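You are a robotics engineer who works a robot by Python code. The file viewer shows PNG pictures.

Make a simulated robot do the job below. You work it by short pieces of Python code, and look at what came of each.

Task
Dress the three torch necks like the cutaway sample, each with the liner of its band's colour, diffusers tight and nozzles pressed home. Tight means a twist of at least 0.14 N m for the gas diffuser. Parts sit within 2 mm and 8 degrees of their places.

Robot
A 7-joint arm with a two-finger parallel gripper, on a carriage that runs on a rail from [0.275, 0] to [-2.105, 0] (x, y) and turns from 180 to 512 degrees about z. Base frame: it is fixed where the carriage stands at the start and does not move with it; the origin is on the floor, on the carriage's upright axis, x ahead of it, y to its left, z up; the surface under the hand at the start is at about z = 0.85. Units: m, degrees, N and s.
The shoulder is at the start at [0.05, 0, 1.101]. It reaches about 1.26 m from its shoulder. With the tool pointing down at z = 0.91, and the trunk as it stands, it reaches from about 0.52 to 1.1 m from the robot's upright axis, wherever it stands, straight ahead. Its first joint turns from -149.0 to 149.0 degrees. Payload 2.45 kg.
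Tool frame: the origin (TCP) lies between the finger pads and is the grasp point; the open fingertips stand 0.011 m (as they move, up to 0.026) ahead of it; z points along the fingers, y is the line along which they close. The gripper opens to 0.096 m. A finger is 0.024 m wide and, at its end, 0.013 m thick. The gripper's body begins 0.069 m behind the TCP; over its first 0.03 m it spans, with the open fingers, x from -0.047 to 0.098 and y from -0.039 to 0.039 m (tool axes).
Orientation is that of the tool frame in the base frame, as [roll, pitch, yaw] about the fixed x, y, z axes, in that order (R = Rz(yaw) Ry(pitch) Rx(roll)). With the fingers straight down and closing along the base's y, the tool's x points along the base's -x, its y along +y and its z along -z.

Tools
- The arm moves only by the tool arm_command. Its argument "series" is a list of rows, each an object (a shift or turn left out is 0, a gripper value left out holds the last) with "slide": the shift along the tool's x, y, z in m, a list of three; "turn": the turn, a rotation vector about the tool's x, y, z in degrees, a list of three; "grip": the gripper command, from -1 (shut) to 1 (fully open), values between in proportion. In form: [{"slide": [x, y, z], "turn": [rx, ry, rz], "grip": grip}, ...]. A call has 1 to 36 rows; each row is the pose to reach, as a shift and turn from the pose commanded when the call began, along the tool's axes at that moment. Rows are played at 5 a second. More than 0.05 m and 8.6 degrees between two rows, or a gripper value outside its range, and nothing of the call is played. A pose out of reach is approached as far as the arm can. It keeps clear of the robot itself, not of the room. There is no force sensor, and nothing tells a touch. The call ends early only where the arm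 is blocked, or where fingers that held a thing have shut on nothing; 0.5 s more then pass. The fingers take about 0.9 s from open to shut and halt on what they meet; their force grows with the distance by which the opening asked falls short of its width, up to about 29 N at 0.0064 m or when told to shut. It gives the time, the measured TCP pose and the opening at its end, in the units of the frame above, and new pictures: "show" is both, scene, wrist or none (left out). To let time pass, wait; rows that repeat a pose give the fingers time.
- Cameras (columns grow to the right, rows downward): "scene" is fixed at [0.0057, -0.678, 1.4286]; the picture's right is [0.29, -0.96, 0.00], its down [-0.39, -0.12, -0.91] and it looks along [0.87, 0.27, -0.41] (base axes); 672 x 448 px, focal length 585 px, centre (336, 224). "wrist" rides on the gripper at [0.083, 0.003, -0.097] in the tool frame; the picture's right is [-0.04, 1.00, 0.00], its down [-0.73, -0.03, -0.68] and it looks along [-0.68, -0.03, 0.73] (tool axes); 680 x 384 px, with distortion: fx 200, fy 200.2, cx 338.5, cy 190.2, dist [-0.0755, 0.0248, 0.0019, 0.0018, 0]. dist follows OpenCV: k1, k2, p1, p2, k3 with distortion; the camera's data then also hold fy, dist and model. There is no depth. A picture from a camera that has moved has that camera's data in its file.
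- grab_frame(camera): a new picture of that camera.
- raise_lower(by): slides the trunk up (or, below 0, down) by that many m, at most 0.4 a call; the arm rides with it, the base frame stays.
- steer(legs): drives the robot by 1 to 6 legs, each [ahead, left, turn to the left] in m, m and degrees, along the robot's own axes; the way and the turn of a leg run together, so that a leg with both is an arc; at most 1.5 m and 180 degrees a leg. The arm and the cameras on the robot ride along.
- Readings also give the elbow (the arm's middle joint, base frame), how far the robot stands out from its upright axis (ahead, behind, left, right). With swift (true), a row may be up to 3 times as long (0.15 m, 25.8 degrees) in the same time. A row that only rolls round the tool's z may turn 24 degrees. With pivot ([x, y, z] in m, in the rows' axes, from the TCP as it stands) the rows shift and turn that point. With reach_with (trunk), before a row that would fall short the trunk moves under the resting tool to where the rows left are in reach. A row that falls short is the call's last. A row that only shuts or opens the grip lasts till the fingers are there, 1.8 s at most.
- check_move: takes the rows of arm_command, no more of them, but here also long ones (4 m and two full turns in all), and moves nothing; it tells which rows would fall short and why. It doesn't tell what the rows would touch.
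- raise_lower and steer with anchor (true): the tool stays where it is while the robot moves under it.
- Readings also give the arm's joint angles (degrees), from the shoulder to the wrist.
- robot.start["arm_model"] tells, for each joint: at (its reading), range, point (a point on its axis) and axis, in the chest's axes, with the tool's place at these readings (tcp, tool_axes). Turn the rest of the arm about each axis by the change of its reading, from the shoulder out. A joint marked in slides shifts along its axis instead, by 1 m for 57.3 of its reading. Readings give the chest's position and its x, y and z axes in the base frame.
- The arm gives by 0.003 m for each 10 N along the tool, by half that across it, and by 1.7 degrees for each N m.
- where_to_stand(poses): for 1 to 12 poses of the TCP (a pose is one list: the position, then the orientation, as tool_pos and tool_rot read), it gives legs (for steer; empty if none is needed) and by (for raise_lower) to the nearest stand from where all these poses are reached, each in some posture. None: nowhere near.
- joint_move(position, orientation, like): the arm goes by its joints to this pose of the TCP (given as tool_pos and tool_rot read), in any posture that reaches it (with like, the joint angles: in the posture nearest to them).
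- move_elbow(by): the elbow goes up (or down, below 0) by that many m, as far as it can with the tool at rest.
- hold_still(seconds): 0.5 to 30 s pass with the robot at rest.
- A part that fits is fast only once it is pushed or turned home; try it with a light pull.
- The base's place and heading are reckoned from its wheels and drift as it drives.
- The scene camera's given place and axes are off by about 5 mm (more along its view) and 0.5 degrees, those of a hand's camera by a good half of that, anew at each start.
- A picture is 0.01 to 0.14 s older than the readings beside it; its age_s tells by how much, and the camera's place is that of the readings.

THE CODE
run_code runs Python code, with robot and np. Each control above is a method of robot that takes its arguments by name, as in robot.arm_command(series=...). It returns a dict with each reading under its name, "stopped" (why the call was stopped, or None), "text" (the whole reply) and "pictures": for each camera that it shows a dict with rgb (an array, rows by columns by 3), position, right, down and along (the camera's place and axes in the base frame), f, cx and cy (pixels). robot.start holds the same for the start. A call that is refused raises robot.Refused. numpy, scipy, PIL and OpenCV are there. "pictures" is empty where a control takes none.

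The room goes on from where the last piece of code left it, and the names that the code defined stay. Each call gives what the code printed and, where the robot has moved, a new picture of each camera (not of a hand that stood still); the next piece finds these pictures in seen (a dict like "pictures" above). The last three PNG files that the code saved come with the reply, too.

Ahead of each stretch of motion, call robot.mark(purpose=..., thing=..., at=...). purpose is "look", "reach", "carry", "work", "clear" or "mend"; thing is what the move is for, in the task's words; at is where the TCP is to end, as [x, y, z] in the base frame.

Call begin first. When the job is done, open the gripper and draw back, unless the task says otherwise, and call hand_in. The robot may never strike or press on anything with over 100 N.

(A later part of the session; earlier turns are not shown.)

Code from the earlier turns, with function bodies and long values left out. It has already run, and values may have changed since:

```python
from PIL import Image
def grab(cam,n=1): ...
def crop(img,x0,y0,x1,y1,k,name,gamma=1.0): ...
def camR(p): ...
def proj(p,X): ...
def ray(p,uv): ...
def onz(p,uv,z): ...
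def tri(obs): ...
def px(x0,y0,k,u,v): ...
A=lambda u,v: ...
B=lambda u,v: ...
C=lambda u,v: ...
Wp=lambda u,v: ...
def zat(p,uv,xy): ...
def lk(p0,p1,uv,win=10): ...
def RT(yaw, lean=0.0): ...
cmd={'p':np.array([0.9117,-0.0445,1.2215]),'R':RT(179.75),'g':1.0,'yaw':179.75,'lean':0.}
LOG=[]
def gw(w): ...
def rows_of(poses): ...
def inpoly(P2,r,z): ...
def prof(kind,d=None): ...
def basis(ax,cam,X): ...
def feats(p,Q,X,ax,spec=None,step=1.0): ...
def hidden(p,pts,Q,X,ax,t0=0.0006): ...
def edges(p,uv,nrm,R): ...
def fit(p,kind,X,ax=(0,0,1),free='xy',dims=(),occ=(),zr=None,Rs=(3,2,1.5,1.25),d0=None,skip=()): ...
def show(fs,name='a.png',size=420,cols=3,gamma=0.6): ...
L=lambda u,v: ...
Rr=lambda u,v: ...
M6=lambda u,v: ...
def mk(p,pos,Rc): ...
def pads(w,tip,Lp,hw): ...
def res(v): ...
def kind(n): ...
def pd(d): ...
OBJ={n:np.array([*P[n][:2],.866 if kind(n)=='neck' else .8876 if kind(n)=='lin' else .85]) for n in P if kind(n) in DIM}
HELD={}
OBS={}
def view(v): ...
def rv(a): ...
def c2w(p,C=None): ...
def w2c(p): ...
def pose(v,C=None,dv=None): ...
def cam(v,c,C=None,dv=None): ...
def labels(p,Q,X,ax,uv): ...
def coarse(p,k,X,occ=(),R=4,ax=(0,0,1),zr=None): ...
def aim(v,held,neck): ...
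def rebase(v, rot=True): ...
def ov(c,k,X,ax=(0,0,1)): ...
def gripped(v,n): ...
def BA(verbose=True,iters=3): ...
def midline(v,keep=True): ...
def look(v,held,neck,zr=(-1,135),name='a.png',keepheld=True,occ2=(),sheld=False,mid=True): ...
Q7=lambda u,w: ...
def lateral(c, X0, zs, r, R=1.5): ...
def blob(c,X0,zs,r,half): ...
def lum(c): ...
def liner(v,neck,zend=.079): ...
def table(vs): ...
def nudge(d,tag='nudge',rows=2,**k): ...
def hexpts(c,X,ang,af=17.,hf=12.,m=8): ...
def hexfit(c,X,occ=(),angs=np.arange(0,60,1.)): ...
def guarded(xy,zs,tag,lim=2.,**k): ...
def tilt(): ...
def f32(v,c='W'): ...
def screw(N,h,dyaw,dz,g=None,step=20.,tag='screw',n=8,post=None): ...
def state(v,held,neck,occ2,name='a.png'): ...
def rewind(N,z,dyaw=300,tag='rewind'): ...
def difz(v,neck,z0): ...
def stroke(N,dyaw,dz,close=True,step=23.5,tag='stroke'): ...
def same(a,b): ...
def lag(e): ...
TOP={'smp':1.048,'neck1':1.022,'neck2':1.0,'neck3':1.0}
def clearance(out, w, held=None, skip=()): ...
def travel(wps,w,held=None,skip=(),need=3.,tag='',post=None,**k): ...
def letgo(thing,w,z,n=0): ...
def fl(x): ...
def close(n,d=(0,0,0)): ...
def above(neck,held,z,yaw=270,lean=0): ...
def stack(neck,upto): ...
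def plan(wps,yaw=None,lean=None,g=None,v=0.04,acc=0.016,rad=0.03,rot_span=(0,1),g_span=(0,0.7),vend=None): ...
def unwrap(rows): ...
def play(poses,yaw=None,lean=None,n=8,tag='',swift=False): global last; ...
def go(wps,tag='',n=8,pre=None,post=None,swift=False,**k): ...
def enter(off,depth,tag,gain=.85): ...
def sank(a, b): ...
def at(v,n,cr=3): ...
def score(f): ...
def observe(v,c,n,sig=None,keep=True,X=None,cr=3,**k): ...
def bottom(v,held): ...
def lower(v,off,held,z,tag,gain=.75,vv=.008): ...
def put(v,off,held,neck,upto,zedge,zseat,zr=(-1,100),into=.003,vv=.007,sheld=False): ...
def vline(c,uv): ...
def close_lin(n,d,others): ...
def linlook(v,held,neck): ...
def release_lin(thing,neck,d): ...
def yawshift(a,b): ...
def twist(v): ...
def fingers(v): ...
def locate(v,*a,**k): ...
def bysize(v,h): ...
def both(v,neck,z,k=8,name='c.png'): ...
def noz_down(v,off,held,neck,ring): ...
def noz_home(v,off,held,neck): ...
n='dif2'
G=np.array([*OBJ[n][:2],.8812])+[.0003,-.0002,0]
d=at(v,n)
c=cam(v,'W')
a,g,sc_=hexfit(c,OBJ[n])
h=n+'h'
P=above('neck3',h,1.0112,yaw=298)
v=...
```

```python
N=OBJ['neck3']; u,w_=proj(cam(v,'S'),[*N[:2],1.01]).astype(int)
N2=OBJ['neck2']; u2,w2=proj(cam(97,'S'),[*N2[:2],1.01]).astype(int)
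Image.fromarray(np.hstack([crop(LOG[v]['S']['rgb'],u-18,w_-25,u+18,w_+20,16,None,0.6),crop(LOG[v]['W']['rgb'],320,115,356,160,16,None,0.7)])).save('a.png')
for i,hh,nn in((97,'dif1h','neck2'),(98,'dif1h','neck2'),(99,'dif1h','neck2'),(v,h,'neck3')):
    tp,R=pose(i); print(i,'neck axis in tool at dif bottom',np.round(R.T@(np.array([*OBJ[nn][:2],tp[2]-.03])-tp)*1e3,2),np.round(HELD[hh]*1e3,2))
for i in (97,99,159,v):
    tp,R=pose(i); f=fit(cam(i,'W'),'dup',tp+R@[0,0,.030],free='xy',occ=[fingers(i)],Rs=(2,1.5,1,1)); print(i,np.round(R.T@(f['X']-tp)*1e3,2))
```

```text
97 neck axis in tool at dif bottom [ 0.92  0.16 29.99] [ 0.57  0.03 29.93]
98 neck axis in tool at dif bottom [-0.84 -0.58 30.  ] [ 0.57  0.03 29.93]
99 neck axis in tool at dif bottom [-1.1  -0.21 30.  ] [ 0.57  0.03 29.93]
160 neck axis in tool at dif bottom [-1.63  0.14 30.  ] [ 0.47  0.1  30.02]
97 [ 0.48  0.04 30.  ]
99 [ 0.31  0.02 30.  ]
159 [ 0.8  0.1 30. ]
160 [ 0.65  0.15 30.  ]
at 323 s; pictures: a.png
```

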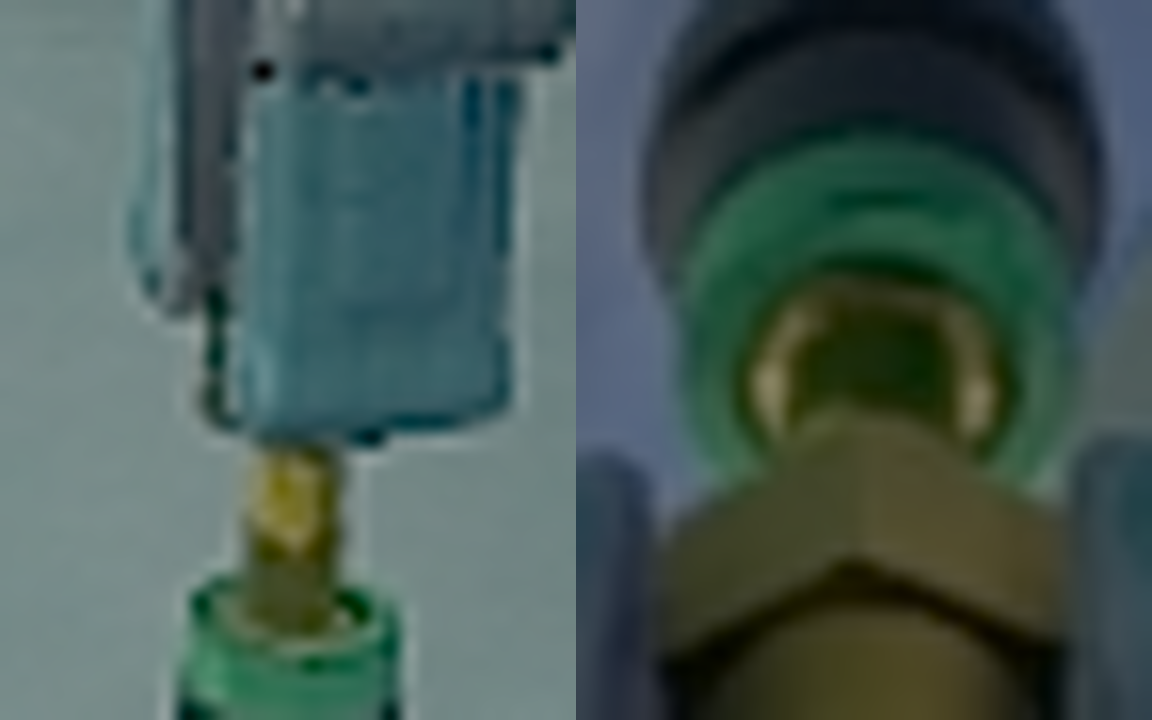

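```python
v,off,ok=put(v,np.array([.0003,-.001]),h,'neck3',2,1.0082,None,zr=(-1,112),into=.0045); print(ok)
tp,R=pose(v); print('neck axis in tool',np.round(R.T@(np.array([*OBJ['neck3'][:2],tp[2]-.03])-tp)*1e3,2))
```

```text
#161 enter t=324.0 cmd [ 0.8165 -0.5655  1.0328] err mm [0.7 1.1 1.8] deg [-0.05  0.09 -0.1 ] w 0.0184 
  load -0.7
  sank 7.9 of 8.8
dv [ 0.18  0.27  0.43  0.11 -0.09  0.01] {'wht2': [0.0, 0.04]}
dv [ 0.78 -0.71  0.58  0.26  0.04  0.09] held [ 0.47  0.1  30.02] bottom z 1.0035 OFF mm [ 1.24 -0.45] wrist only [ 1.24 -0.46] tilt -0.7
True
neck axis in tool [-0.51  0.98 30.  ]
at 324 s; pictures: scene, wrist, a.png
```

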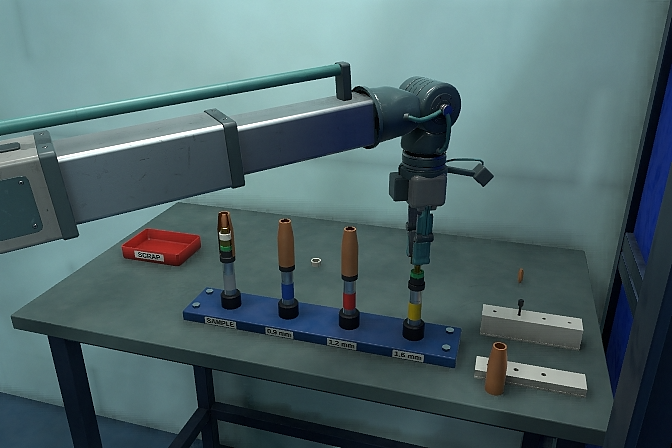

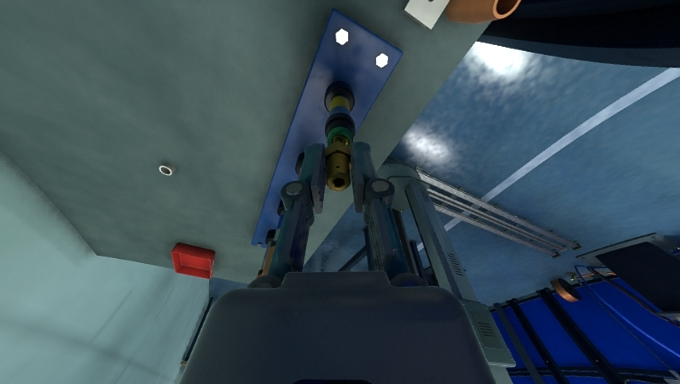

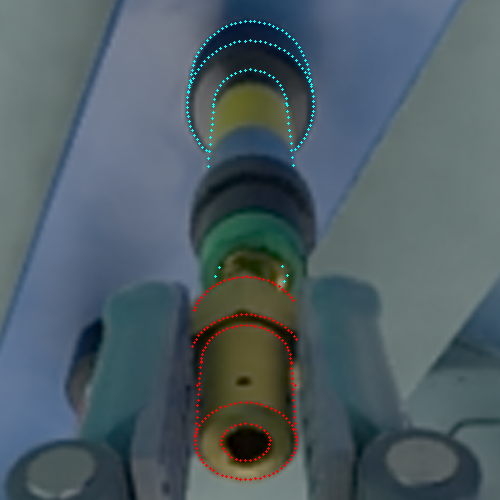

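```python
v0=v; v=lower(v,np.array([.0008,.00045]),h,.9938,'dif on thread',gain=.8,vv=.005); print(sank(v0,v))
off=look(v,h,'neck3',occ2=stack('neck3',2),zr=(-1,112),keepheld=False)
tp,R=pose(v); print('neck axis in tool',np.round(R.T@(np.array([*OBJ['neck3'][:2],tp[2]-.03])-tp)*1e3,2),OBJ['neck3'],LOG[v]['r']['joint angles'])
```

```text
#162 dif on thread t=324.9 cmd [ 0.8159 -0.5659  1.0234] err mm [-0.7  1.5  9.1] deg [-0.31 -0.05 -0.  ] w 0.0184 
[5.3 5.1 5.1]
dv [ 0.63  0.95  1.59  0.38 -0.32  0.04] {'wht2': [0.01, 0.13]}
dv [-0.46  0.08  2.22  0.42 -0.32 -0.05] held [ 0.46  0.1  30.03] bottom z 0.9957 OFF mm [-0.55  0.05] wrist only [-0.59 -0.07] tilt 9.9
neck axis in tool [ 0.76 -0.36 30.  ] [ 0.8163 -0.5661  0.8694] [45.1, 93.8, 9.6, 9.6, -0.1, -93.6, -163.4]
at 325 s; pictures: scene, wrist, a.png
```

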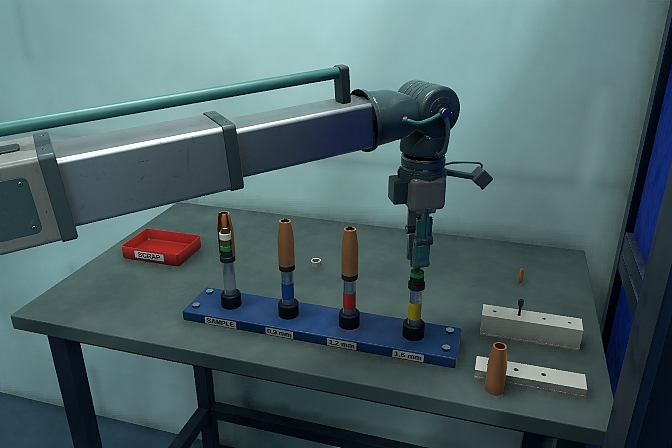

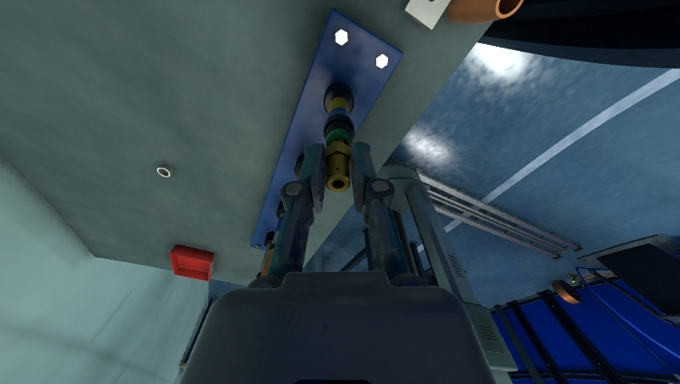

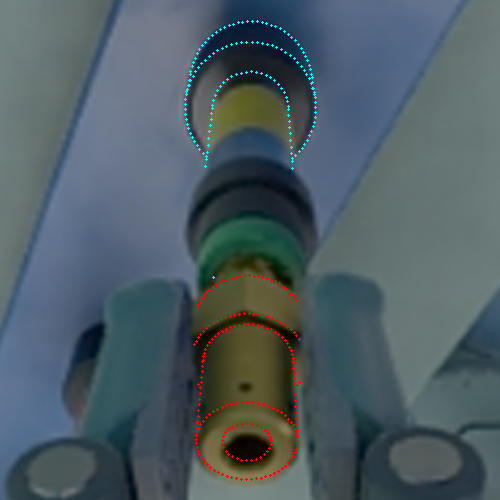

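```python
for k in [k for k in OBS if k[0]==162]: OBS.pop(k)
BA(False,3); print(OBJ['neck3'])
def intool(i,kindn,zt,**k):
    # fit a part in the tool frame with its height under the TCP fixed
    tp,R=pose(i); f=fit(cam(i,'W'),kindn,tp+R@[-.0006,0,zt],free='xy',**k); return np.round(R.T@(f['X']-tp)*1e3,2),f
fs=[]
for i,nn,hh,ztcp in((98,'neck2','dif1h',None),(99,'neck2','dif1h',None),(160,'neck3',h,None),(161,'neck3',h,None),(162,'neck3',h,pose(161)[0][2]-.0052)):
    tp,R=pose(i); z=tp[2] if ztcp is None else ztcp
    oc=[fingers(i)]
    a,f=intool(i,'ins',z-.96,zr=(-1,9),Rs=(2,1.5,1,1),occ=oc); b,f2=intool(i,'neck',z-.8696,zr=(-1,30),Rs=(2,1.5,1,1),occ=oc); c_,f3=intool(i,'dup',.030,Rs=(2,1.5,1,1),occ=oc)
    print(i,'tcp z %.4f'%z,'ins',a,'base',b,'dif',c_,'mp',LOG[i]['mp'],LOG[i]['r']['tool_rot'])
ims=[]
for i,nn in((99,'neck2'),(161,'neck3'),(162,'neck3')):
    u,w_=proj(cam(i,'S'),[*OBJ[nn][:2],1.0]).astype(int)
    ims.append(np.vstack([crop(LOG[i]['S']['rgb'],u-16,w_-20,u+16,w_+14,14,None,0.55),crop(LOG[i]['W']['rgb'],322,120,354,196,14,None,0.7)]))
Image.fromarray(np.hstack(ims)).save('a.png')
```

```text
[ 0.8162 -0.5661  0.8695]
98 tcp z 1.0341 ins [-0.06 -0.43 74.13] base [ -0.57  -0.6  164.53] dif [ 0.16  0.11 30.  ] mp [ 0.8162 -0.4542  1.0349] [-180.0, -0.3, -56.1]
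99 tcp z 1.0243 ins [-0.14  0.1  64.35] base [ -0.77  -0.18 154.75] dif [ 0.3   0.04 30.  ] mp [ 0.8157 -0.4549  1.0249] [179.9, -0.4, -56.1]
160 tcp z 1.0425 ins [-0.15  0.25 82.47] base [ -0.66  -0.09 172.87] dif [ 0.59  0.15 30.  ] mp [ 0.8158 -0.5655  1.0434] [179.9, 0.0, -62.1]
161 tcp z 1.0335 ins [ 1.    1.48 73.54] base [  0.36   1.   163.94] dif [ 0.61  0.2  30.  ] mp [ 0.8172 -0.5644  1.0346] [179.9, 0.0, -62.1]
162 tcp z 1.0283 ins [-0.71  0.62 68.34] base [  0.59   0.45 158.74] dif [-0.92  0.19 30.  ] mp [ 0.8152 -0.5644  1.0325] [179.9, -0.3, -62.0]
at 325 s; pictures: a.png
```

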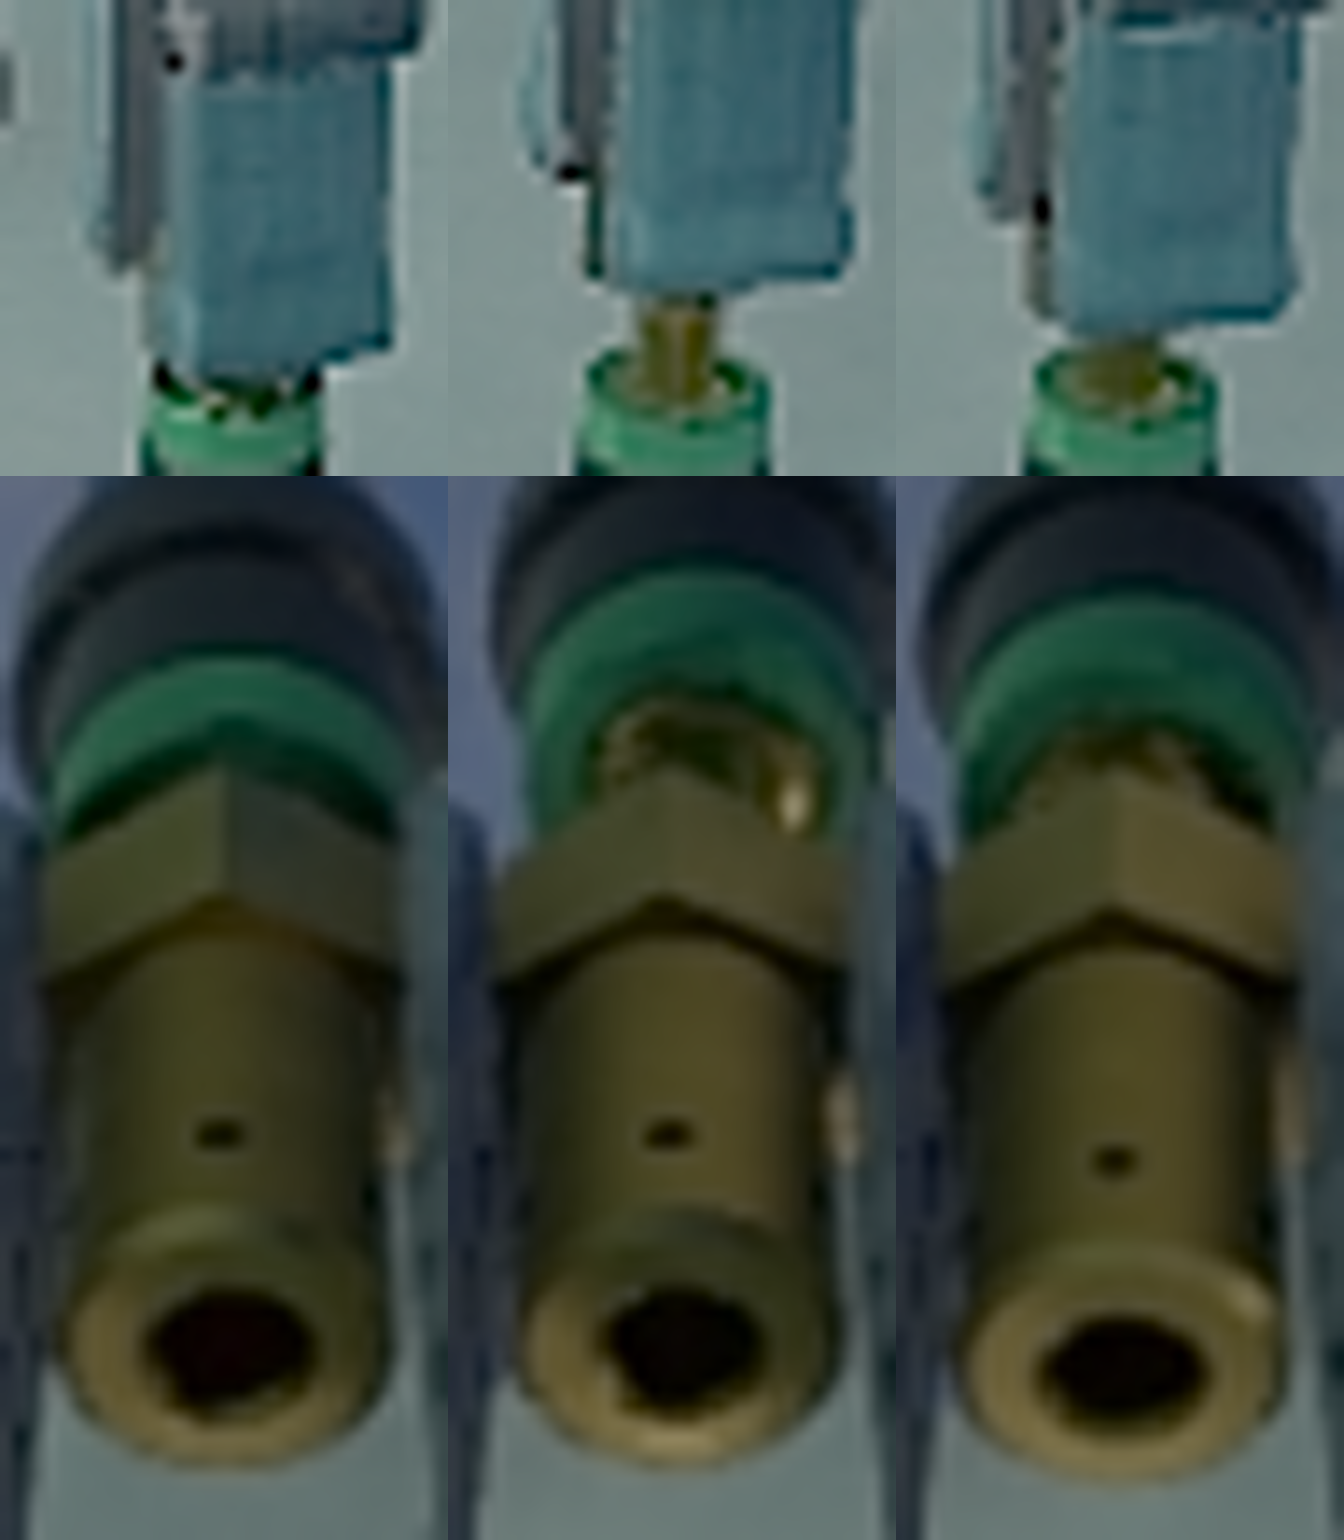

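```python
hb=np.array([-.0002,0,.030])
B=cmd['p']+cmd['R']@hb + cmd['R']@np.array([.0005,.0003,0]); B[2]+=.0075
R1=RT(298,-3.1); p1=B-R1@hb; p0=cmd['p'].copy(); B0=cmd['p']+cmd['R']@hb
robot.mark(purpose='mend',thing='gas diffuser',at=fl(p1))
rows=[]
for fz,fx in((.4,0),(.75,.15),(.95,.6),(1,1)):
    Bi=B0+(B-B0)*[fx,fx,fz]; Ri=RT(298,-3.1*fx); rows.append((Bi-Ri@hb,Ri,None))
v0=v; play(rows,298,-3.1,tag='dif ease'); v=len(LOG)-1; print(sank(v0,v))
off=look(v,h,'neck3',occ2=stack('neck3',2),zr=(-1,112),keepheld=False)
def axis_in_tool(v,neck,hz=.03):
    tp,R=pose(v); zb=(tp+R@[0,0,hz])[2]; return np.round(R.T@(np.array([*OBJ[neck][:2],zb])-tp)*1e3,2),round(zb,4)
print(axis_in_tool(v,'neck3'))
tp,R=pose(v); f=fit(cam(v,'W'),'dup',tp+R@[0,0,.030],free='xy',occ=[fingers(v)],Rs=(2,1.5,1,1)); print('dif',np.round(R.T@(f['X']-tp)*1e3,2))
ims=[]
for i,nn in((161,'neck3'),(162,'neck3'),(v,'neck3')):
    u,w_=proj(cam(i,'S'),[*OBJ[nn][:2],1.0]).astype(int)
    ims.append(np.vstack([crop(LOG[i]['S']['rgb'],u-16,w_-20,u+16,w_+14,10,None,0.55),crop(LOG[i]['W']['rgb'],322,116,354,196,10,None,0.7)]))
Image.fromarray(np.hstack(ims)).save('b.png')
```

```text
#163 dif ease t=326.2 cmd [ 0.8166 -0.5679  1.0308] err mm [0.3 0.3 0.4] deg [-0.05  0.09  0.11] w 0.0184 
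[-1.7 -1.4 -2.1]
dv [ 0.22 -0.02  0.12  0.02 -0.04 -0.04] {'wht2': [-0.0, 0.01]}
dv [ 1.05 -1.05  0.11  0.13  0.03  0.11] held [ 0.48  0.1  30.03] bottom z 1.0011 OFF mm [ 0.9  -1.79] wrist only [ 1.18 -1.91] tilt -1.4
(array([-1.52,  0.05, 30.08]), np.float64(1.0011))
dif [ 0.06 -0.11 30.  ]
at 326 s; pictures: scene, wrist, a.png, b.png
```

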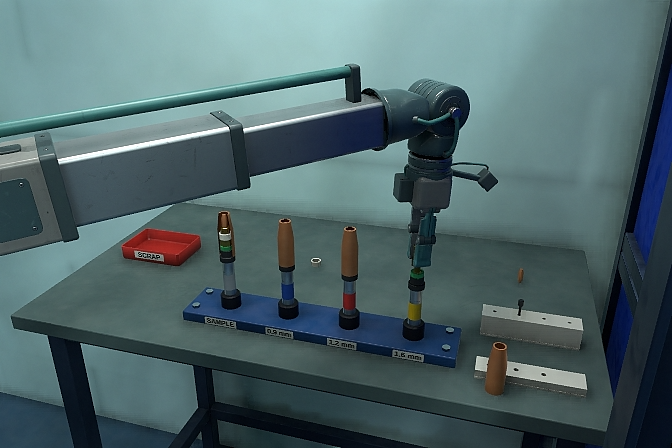

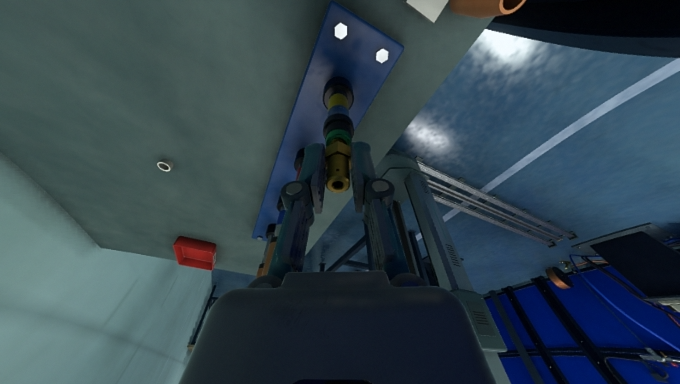

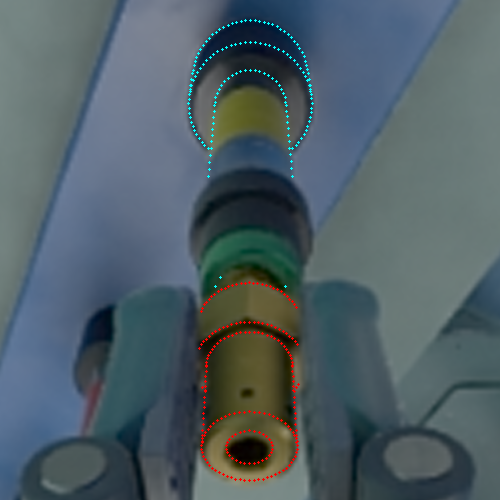

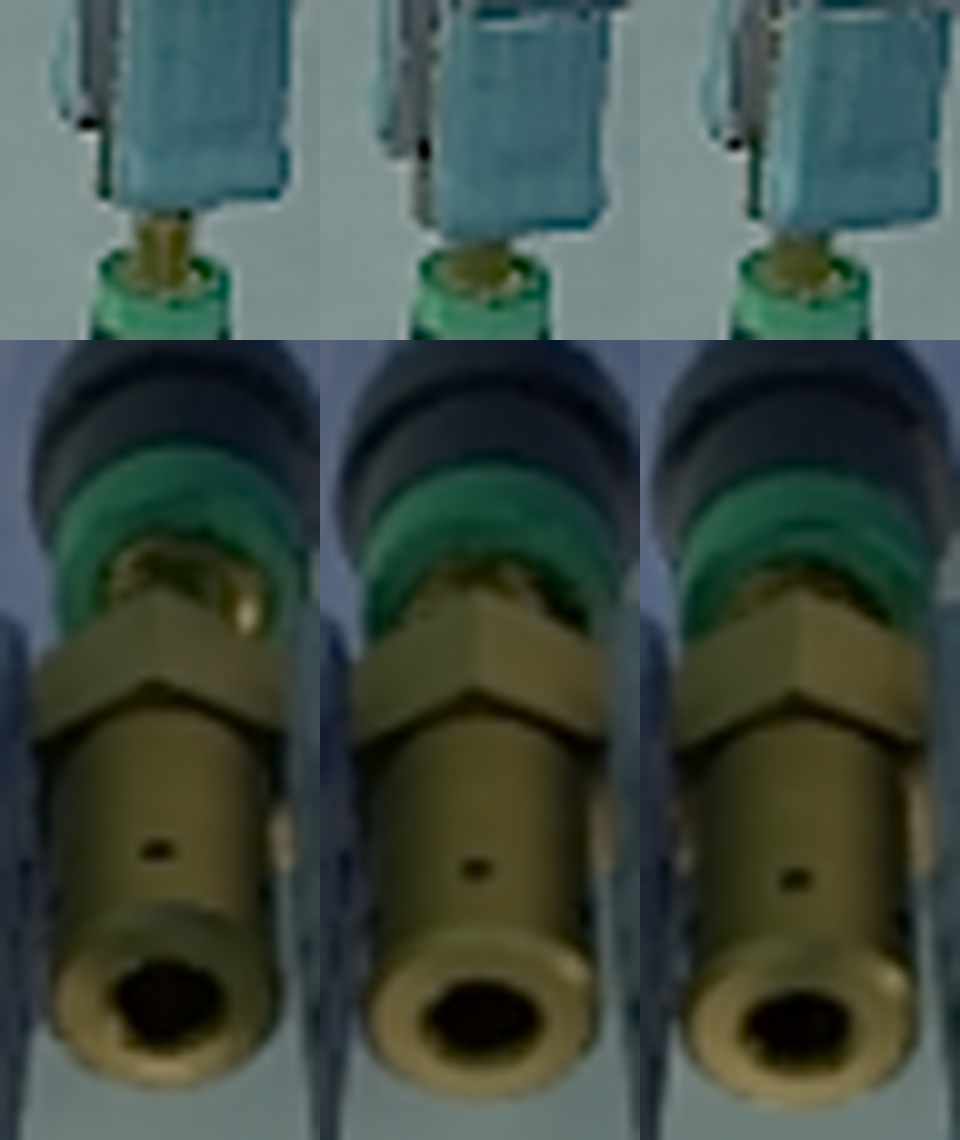

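```python
print(prof('dup')*1e3); print(prof('neck')*1e3)
```

```text
[[ 3.6 12. ]
 [ 7.5 12. ]
 [ 7.5 32.2]
 [ 3.6 32.2]]
[[  2.4   0. ]
 [ 17.8   0. ]
 [ 17.8  20. ]
 [ 10.3  20. ]
 [ 10.3  90. ]
 [  7.5  90. ]
 [  7.5 111.5]
 [  6.3 111.5]
 [  6.3 118.5]
 [  4.8 118.5]
 [  4.8 129.3]
 [  2.4 129.3]]
at 326 s; pictures: none, as the robot has not moved
```

```python
import cv2
from scipy.optimize import least_squares
from scipy.ndimage import map_coordinates
def patchshift(a,b,box):
    A=LOG[a]['W']['rgb'].astype(float); B_=LOG[b]['W']['rgb'].astype(float); x0,y0,x1,y1=box
    yy,xx=np.mgrid[y0:y1:.25,x0:x1:.25]; best=[]
    pa=np.stack([map_coordinates(A[...,c],[yy,xx],order=3) for c in range(3)]); pa=pa-pa.mean((1,2),keepdims=True)
    for dy in np.arange(-1,5,.1):
        pb=np.stack([map_coordinates(B_[...,c],[yy+dy,xx],order=1) for c in range(3)]); pb=pb-pb.mean((1,2),keepdims=True)
        best.append(((pa*pb).sum()/np.sqrt((pa*pa).sum()*(pb*pb).sum()),dy))
    return max(best)
feat={'hexcorner':((333,148,342,154),(.0095,0,.0185)),'hole':((334,164,340.5,169),(.0069,0,.0065)),'bore':((330,176.5,345,187.5),(-.0006,0,-.0022))}
tp,R=pose(161); c=cam(161,'W')
for i in(162,163):
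    sh={k:patchshift(161,i,b[0]) for k,b in feat.items()}; print(i,{k:np.round(s,2) for k,s in sh.items()})
    def res(x):
        r=[]
        for k,(b,q) in feat.items():
            q=np.array(q); th=x[0]/57.3; q2=q+np.array([th*(q[2]-x[1]/1e3),0,-th*(q[0]+.0006)])
            r.append(proj(c,tp+R@q2)[1]-proj(c,tp+R@q)[1]-sh[k][1])
        return r+[(x[1]-22)*.05]
    so=least_squares(res,[3,22]); print(' tilt, pivot z',so.x,np.round(so.fun,2))
print([proj(c,tp+R@np.array(q[1])) for q in feat.values()])
for i in (161,163):
    tp,R=pose(i); f=fit(cam(i,'W'),'dif',tp+R@[0,0,.030],free='xyab',occ=[fingers(i)],Rs=(2,1.5,1,1)); print(i,np.round(R.T@(f['X']-tp)*1e3,2),np.round(R.T@f['ax']*57.3,1))
```

```text
162 {'hexcorner': array([0.98, 0.8 ]), 'hole': array([0.96, 1.9 ]), 'bore': array([0.9, 1.9])}
 tilt, pivot z [ 3.9359 21.6623] [ 0.03 -0.09  0.06 -0.02]
163 {'hexcorner': array([0.97, 1.3 ]), 'hole': array([0.93, 3.  ]), 'bore': array([0.89, 2.7 ])}
 tilt, pivot z [ 5.6556 22.7064] [ 0.03 -0.26  0.23  0.04]
[array([337.2093, 151.2553]), array([337.2816, 164.9271]), array([337.6893, 182.8727])]
161 [ 1.39 -0.31 30.  ] [ -1.8   1.1 -57.3]
163 [ 1.62  0.08 29.91] [ -5.7  -0.4 -57.1]
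at 326 s; pictures: none, as the robot has not moved
```

```python
hb=np.array([0.0,0,.030])
def about(dtool,dz,lean1,prof_,tag):
    l0=cmd['lean']; B0=cmd['p']+cmd['R']@hb; D=RT(cmd['yaw'])@np.r_[np.array(dtool)/1e3,0]; D[2]=dz/1e3; rows=[]
    for fx,fz in prof_:
        Ri=RT(cmd['yaw'],l0+(lean1-l0)*fx); rows.append((B0+D*[fx,fx,fz]-Ri@hb,Ri,None))
    play(rows,cmd['yaw'],lean1,tag=tag); return len(LOG)-1
robot.mark(purpose='carry',thing='gas diffuser',at=fl([*cmd['p'][:2],1.024]))
v0=v; v=about((-1.2,0),-4.3,-5.4,((.6,0),(1,0),(1,.2),(1,.55),(1,1)),'dif enter'); print(sank(v0,v))
off=look(v,h,'neck3',occ2=stack('neck3',2),zr=(-1,112),keepheld=False); print(axis_in_tool(v,'neck3'))
print({k:np.round(patchshift(161,v,b[0]),2) for k,b in feat.items()})
ims=[]
for i,nn in((99,'neck2'),(163,'neck3'),(v,'neck3')):
    u,w_=proj(cam(i,'S'),[*OBJ[nn][:2],1.0]).astype(int)
    ims.append(np.vstack([crop(LOG[i]['S']['rgb'],u-16,w_-20,u+16,w_+14,10,None,0.55),crop(LOG[i]['W']['rgb'],322,116,354,196,10,None,0.7)]))
Image.fromarray(np.hstack(ims)).save('b.png')
```

```text
#164 dif enter t=327.4 cmd [ 0.8166 -0.5679  1.0264] err mm [-1.2  1.6  4. ] deg [-0.36  0.04  0.02] w 0.0184 
[ 0.8  1.3 -0.2]
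dv [ 0.01  0.4   0.52  0.14 -0.08  0.06] {'wht2': [0.0, 0.04]}
dv [-0.14 -0.93  1.17  0.28  0.04  0.06] held [ 0.48  0.1  30.1 ] bottom z 0.9977 OFF mm [-0.89 -0.52] wrist only [-0.54 -0.69] tilt 5.0
(array([ 0.42, -0.93, 29.96]), np.float64(0.9979))
{'hexcorner': array([0.98, 1.3 ]), 'hole': array([0.95, 2.9 ]), 'bore': array([0.87, 2.9 ])}
at 327 s; pictures: scene, wrist, a.png, b.png
```

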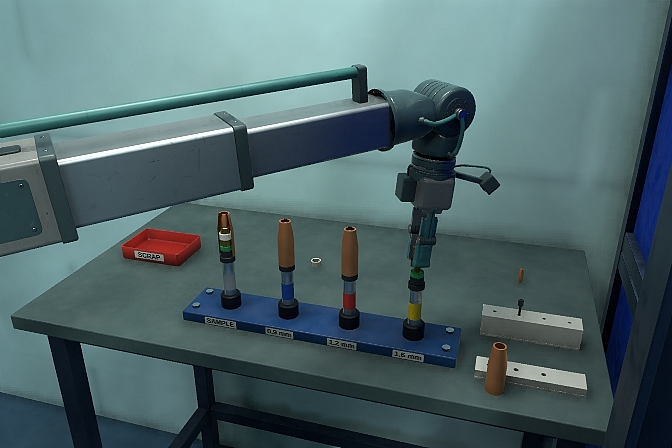

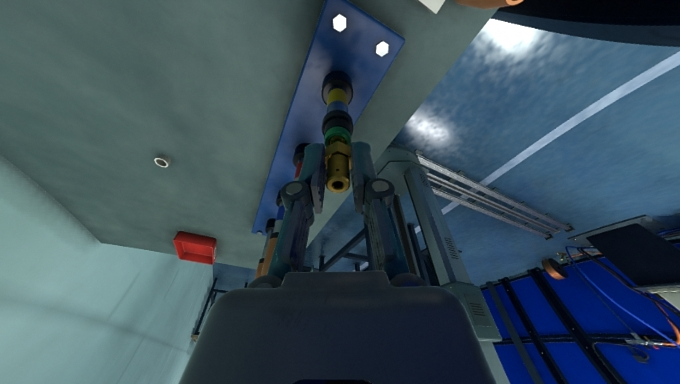

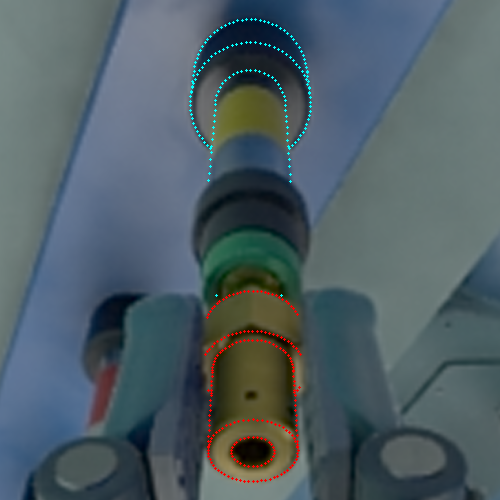

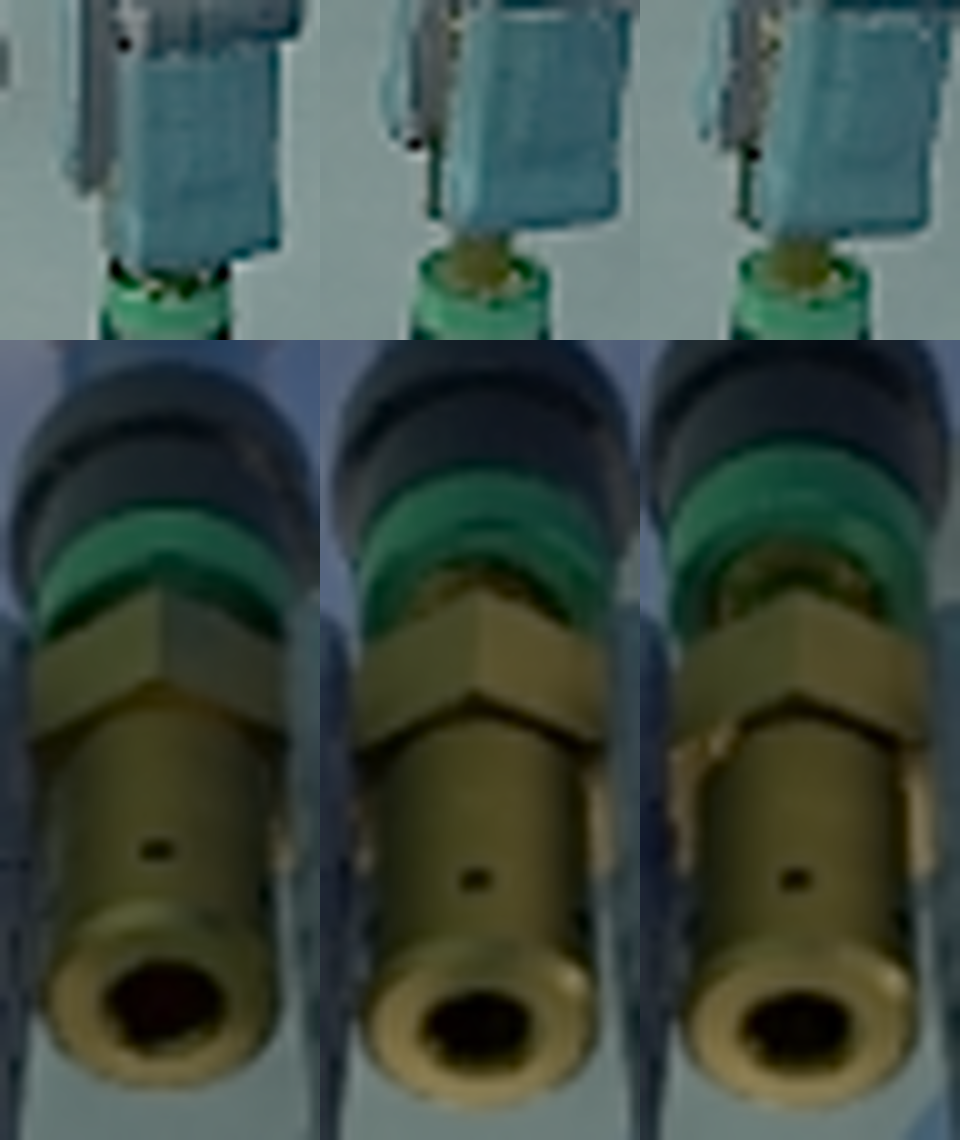

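```python
for k in [k for k in OBS if k[0]==v]: OBS.pop(k)
def difcheck(v0,v):
    print(sank(v0,v)); off=look(v,h,'neck3',occ2=stack('neck3',2),zr=(-1,112),keepheld=False); print(axis_in_tool(v,'neck3'))
    for k in [k for k in OBS if k[0]==v]: OBS.pop(k)
    print({k:np.round(patchshift(161,v,b[0]),2) for k,b in feat.items()})
    ims=[]
    for i,nn in((99,'neck2'),(v0,'neck3'),(v,'neck3')):
        u,w_=proj(cam(i,'S'),[*OBJ[nn][:2],1.0]).astype(int)
        ims.append(np.vstack([crop(LOG[i]['S']['rgb'],u-16,w_-20,u+16,w_+14,10,None,0.55),crop(LOG[i]['W']['rgb'],322,116,354,196,10,None,0.7)]))
    Image.fromarray(np.hstack(ims)).save('a.png')
v0=v; v=about((.1,-1.3),.4,-5.4,((.3,1),(.65,1),(1,1)),'dif slide'); difcheck(v0,v)
```

```text
#165 dif slide t=328.1 cmd [ 0.8178 -0.5674  1.0268] err mm [-2.3  1.1  3.6] deg [-0.41  0.12 -0.07] w 0.0184 
[-0.  -0.  -0.2]
dv [-0.33  0.28  0.13  0.05  0.02  0.1 ] {'wht2': [0.01, 0.01]}
dv [-1.11 -1.44  1.15  0.21  0.14  0.03] held [ 0.48  0.1  30.1 ] bottom z 0.9981 OFF mm [-0.76 -0.55] wrist only [-0.39 -0.76] tilt 5.7
(array([ 0.34, -0.83, 29.96]), np.float64(0.9983))
{'hexcorner': array([0.98, 1.3 ]), 'hole': array([0.95, 2.9 ]), 'bore': array([0.88, 2.9 ])}
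at 328 s; pictures: scene, wrist, a.png
```

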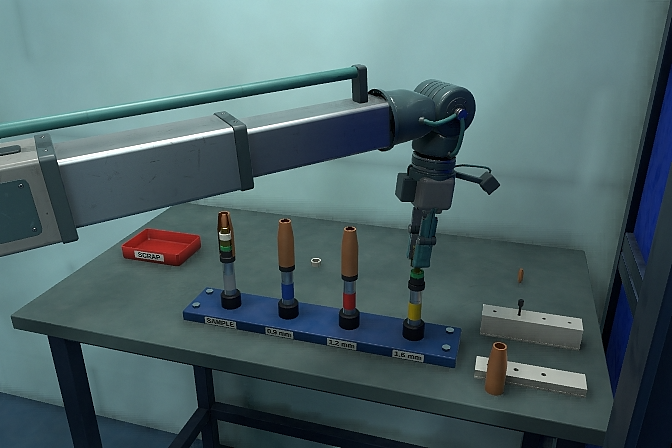

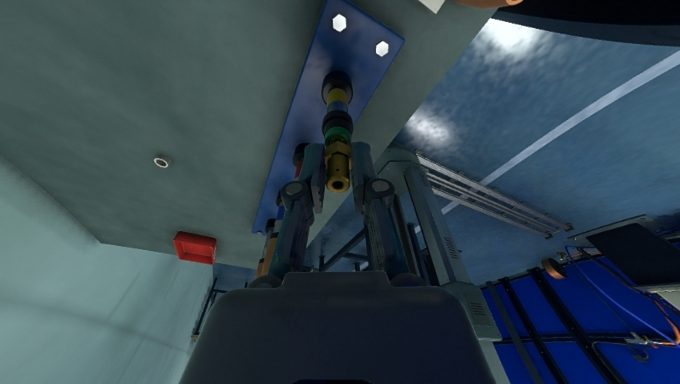

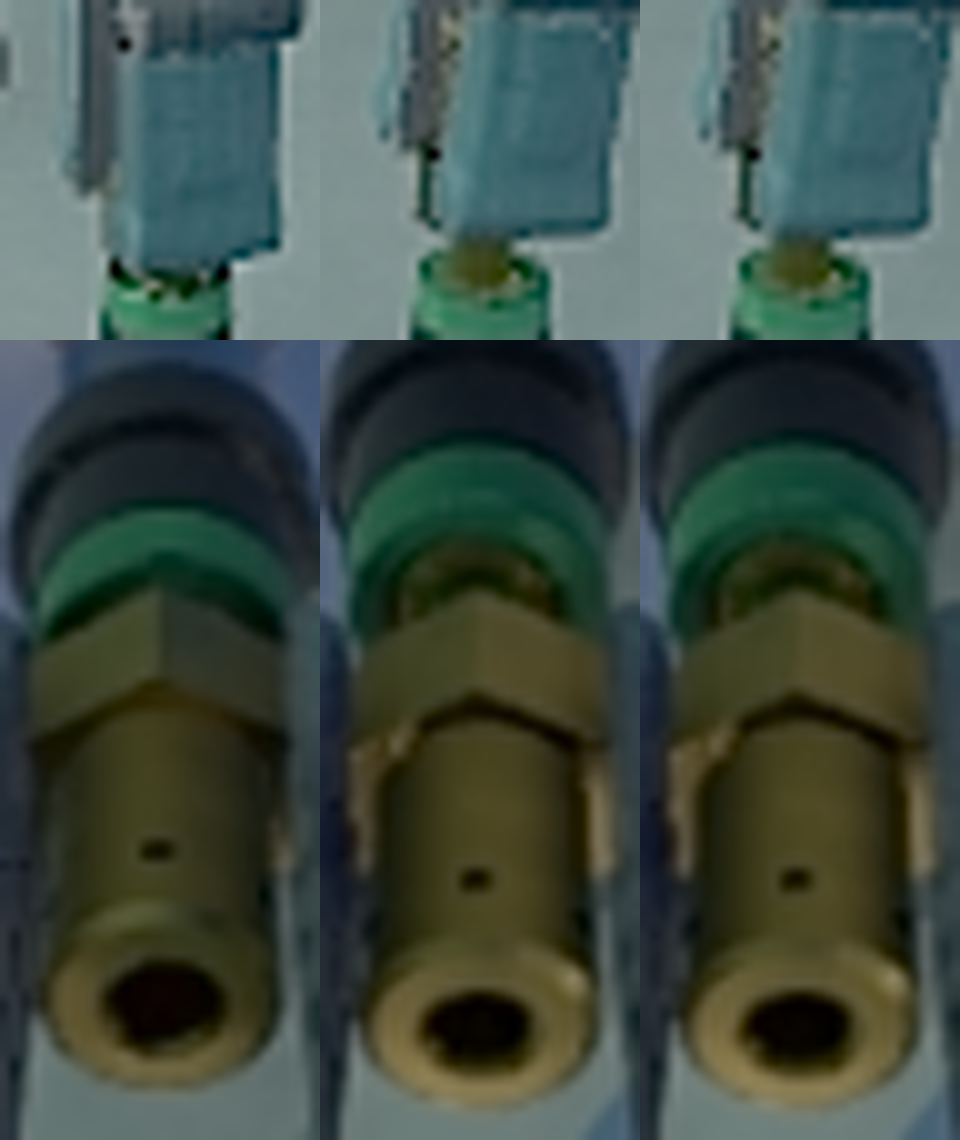

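```python
robot.mark(purpose='mend',thing='gas diffuser',at=fl(cmd['p']+[0,0,.002]))
v0=v; v=about((0,0),2.0,-5.4,((.5,.5),(1,1)),'dif unload'); difcheck(v0,v)
```

```text
#166 dif unload t=328.7 cmd [ 0.8178 -0.5674  1.0288] err mm [-2.2  1.2  1.6] deg [-0.32  0.17 -0.07] w 0.0184 
[-0.1 -0.   0. ]
dv [-0.54 -0.02 -0.41 -0.07  0.13  0.09] {'wht2': [0.0, -0.03]}
dv [-0.72 -1.49  0.38  0.1   0.28  0.07] held [ 0.49  0.1  30.1 ] bottom z 0.9994 OFF mm [-0.4  -0.65] wrist only [-0.04 -0.78] tilt 2.9
(array([ 0.09, -0.56, 29.99]), np.float64(0.9995))
{'hexcorner': array([0.98, 1.3 ]), 'hole': array([0.95, 3.  ]), 'bore': array([0.88, 2.8 ])}
at 329 s; pictures: scene, wrist, a.png
```

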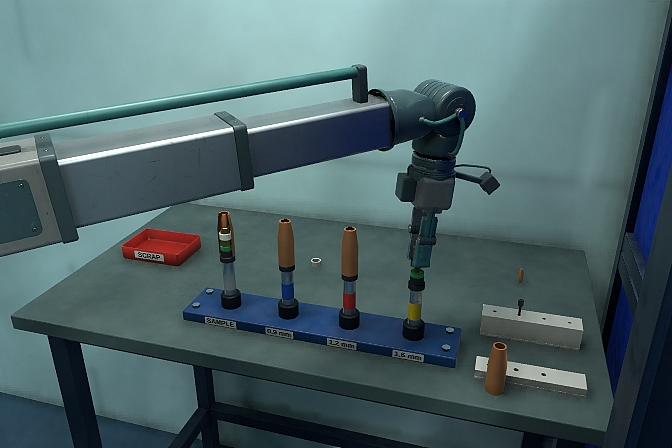

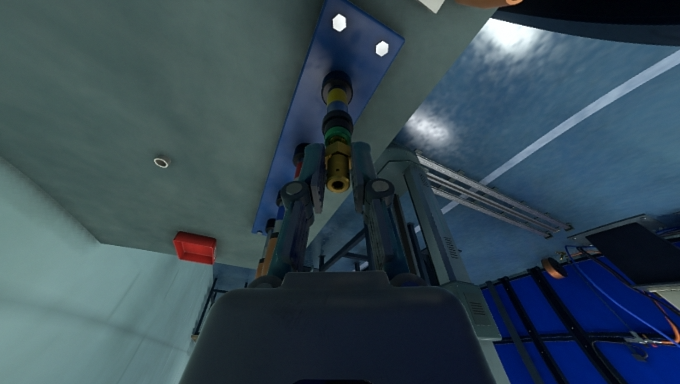

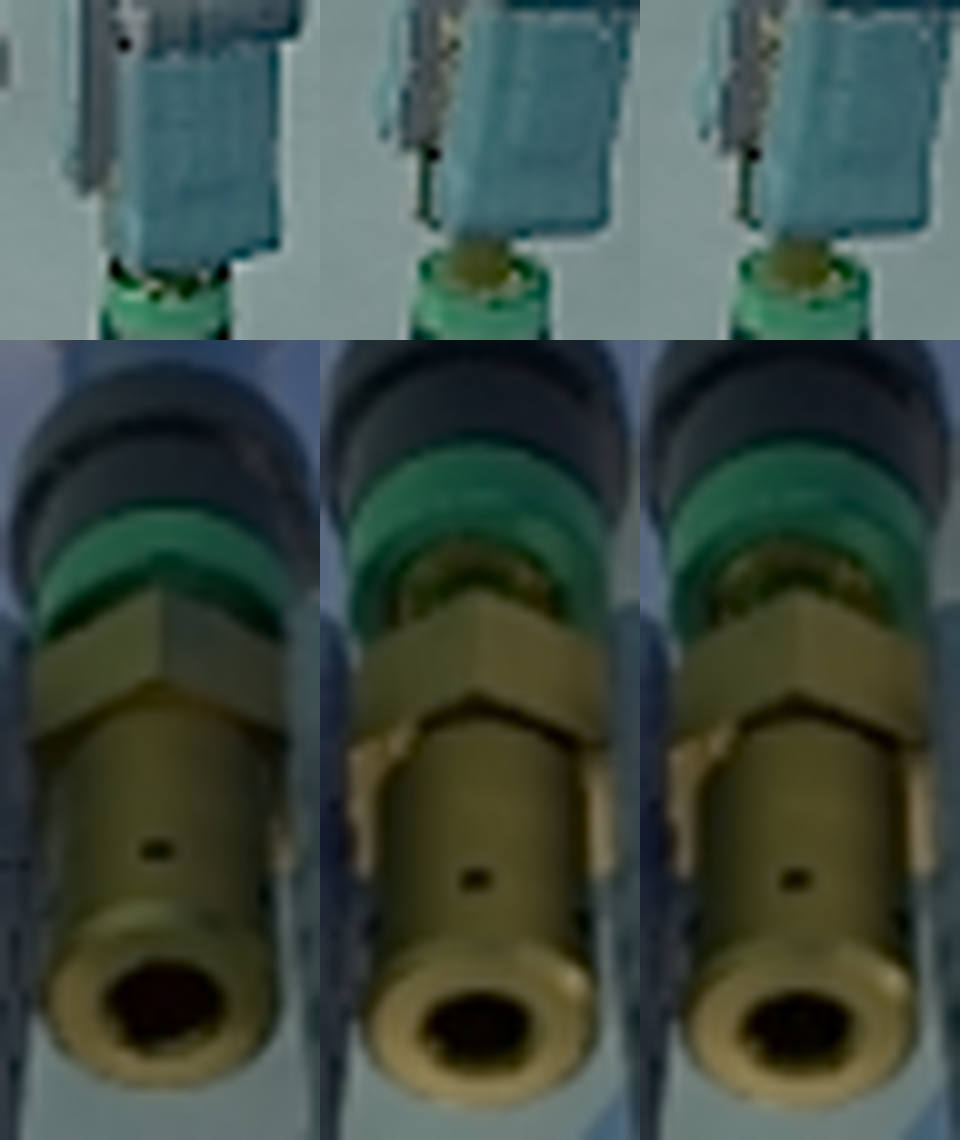

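```python
v0=v; v=about((0,0),1.9,-5.4,((.5,.5),(1,1)),'dif clear'); difcheck(v0,v); print([ (i,LOG[i]['r']['joint angles'],LOG[i]['r']['chest axes'][0],LOG[i]['r']['chest axes'][2]) for i in range(160,v+1)])
```

```text
#167 dif clear t=329.5 cmd [ 0.8178 -0.5674  1.0307] err mm [-1.2  1.1  1.9] deg [-0.14  0.26  0.13] w 0.0184 
[-2.  -2.8 -2.4]
dv [-0.39  0.05 -0.21 -0.03  0.08  0.07] {'wht2': [0.0, -0.02]}
dv [ 0.2  -0.7   0.03  0.1   0.22  0.13] held [ 0.48  0.1  30.1 ] bottom z 1.0009 OFF mm [0.61 0.16] wrist only [0.97 0.08] tilt -0.7
(array([ 0.33,  0.71, 29.97]), np.float64(1.0011))
{'hexcorner': array([0.98, 1.3 ]), 'hole': array([0.95, 3.  ]), 'bore': array([0.88, 2.9 ])}
[(160, [45.2, 94.7, 9.6, 9.6, -0.1, -94.8, -163.4], [1.0, -0.0043, 0.0], [0.0, 0.0, 1.0]), (161, [45.1, 94.2, 9.6, 9.6, -0.1, -94.3, -163.3], [1.0, -0.0043, 0.0], [0.0, -0.0001, 1.0]), (162, [45.1, 93.8, 9.6, 9.6, -0.1, -93.6, -163.4], [1.0, -0.0042, 0.0007], [-0.0007, 0.0007, 1.0]), (163, [45.5, 93.9, 10.0, 10.0, 0.8, -96.9, -163.6], [1.0, -0.0043, 0.0], [0.0, -0.0002, 1.0]), (164, [45.6, 93.7, 10.2, 10.2, 1.2, -98.8, -163.7], [1.0, -0.0043, 0.0004], [-0.0004, 0.0003, 1.0]), (165, [45.6, 93.7, 10.2, 10.2, 1.2, -98.8, -163.7], [1.0, -0.0044, 0.0005], [-0.0005, 0.0003, 1.0]), (166, [45.5, 93.7, 10.2, 10.2, 1.1, -98.9, -163.6], [1.0, -0.0043, 0.0003], [-0.0003, 0.0001, 1.0]), (167, [45.5, 93.8, 10.2, 10.2, 1.2, -98.9, -163.6], [1.0, -0.0042, 0.0], [0.0, -0.0001, 1.0])]
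at 330 s; pictures: scene, wrist, a.png
```

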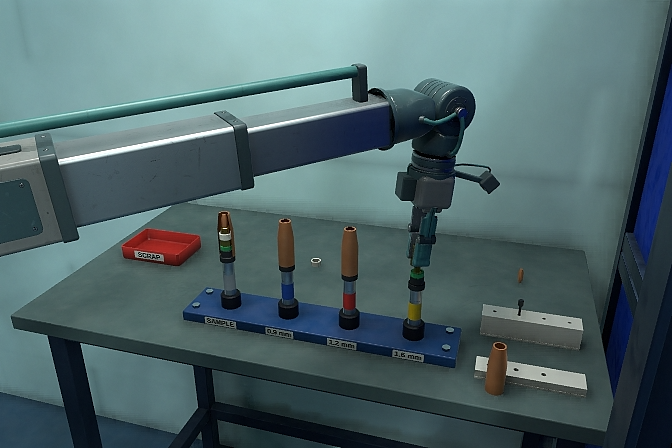

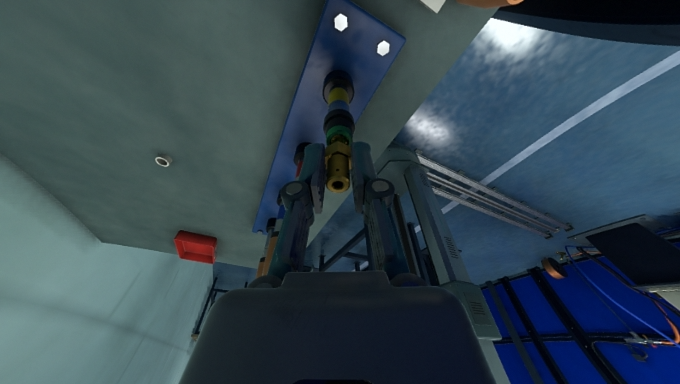

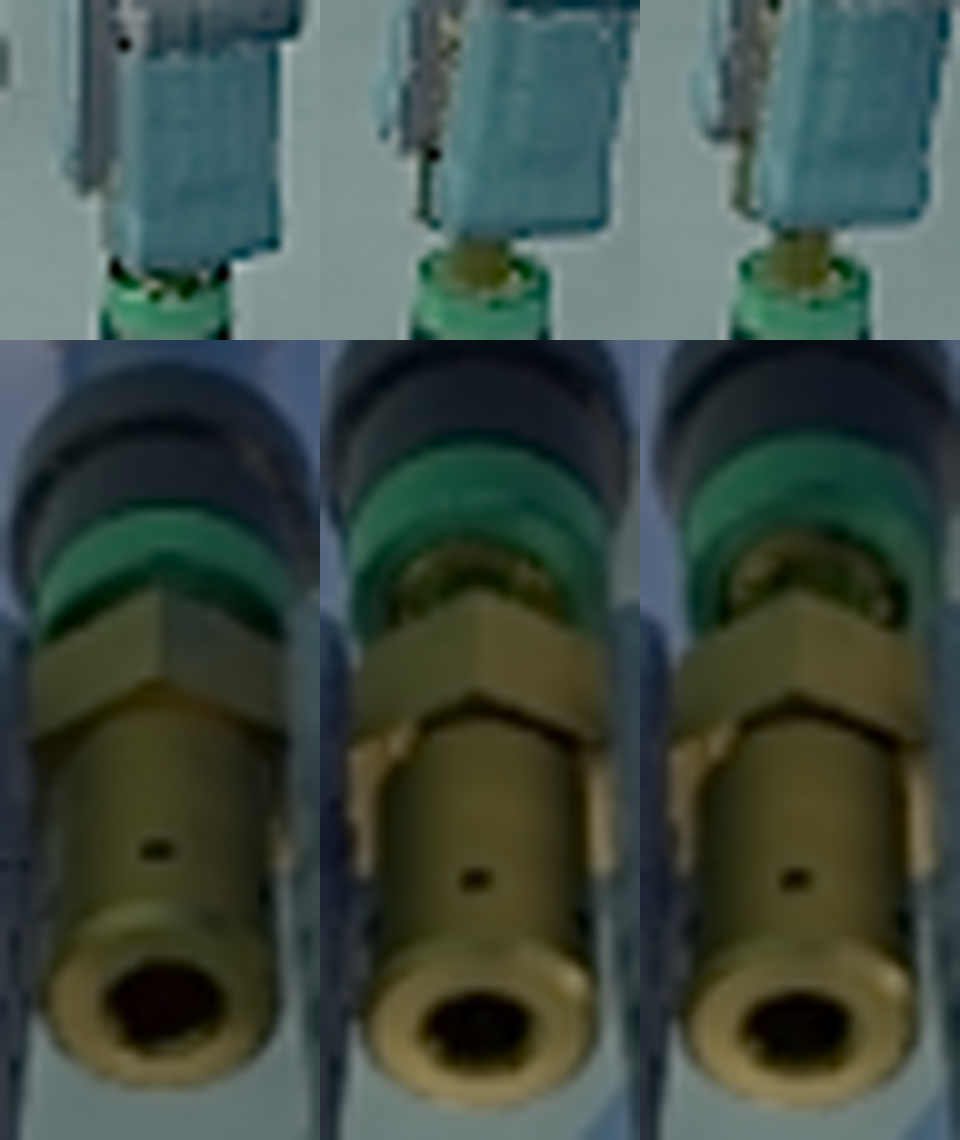

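```python
robot.mark(purpose='carry',thing='gas diffuser',at=fl([*cmd['p'][:2],1.024]))
v0=v; v=about((.2,.62),-3.9,-5.4,((1,0),(1,.2),(1,.55),(1,1)),'dif enter'); difcheck(v0,v)
```

```text
#168 dif enter t=330.7 cmd [ 0.8174 -0.5679  1.0268] err mm [-1.5  1.6  3.9] deg [-0.23  0.22  0.13] w 0.0184 
[2.2 2.5 1.5]
dv [-0.14  0.29  0.27  0.08 -0.02  0.07] {'wht2': [0.0, 0.02]}
dv [-0.44 -1.05  1.02  0.23  0.11  0.04] held [ 0.48  0.1  30.1 ] bottom z 0.9980 OFF mm [-0.49 -0.61] wrist only [-0.15 -0.77] tilt 4.3
(array([ 0.16, -0.61, 29.98]), np.float64(0.9981))
{'hexcorner': array([0.98, 1.3 ]), 'hole': array([0.95, 2.9 ]), 'bore': array([0.88, 2.8 ])}
at 331 s; pictures: scene, wrist, a.png
```

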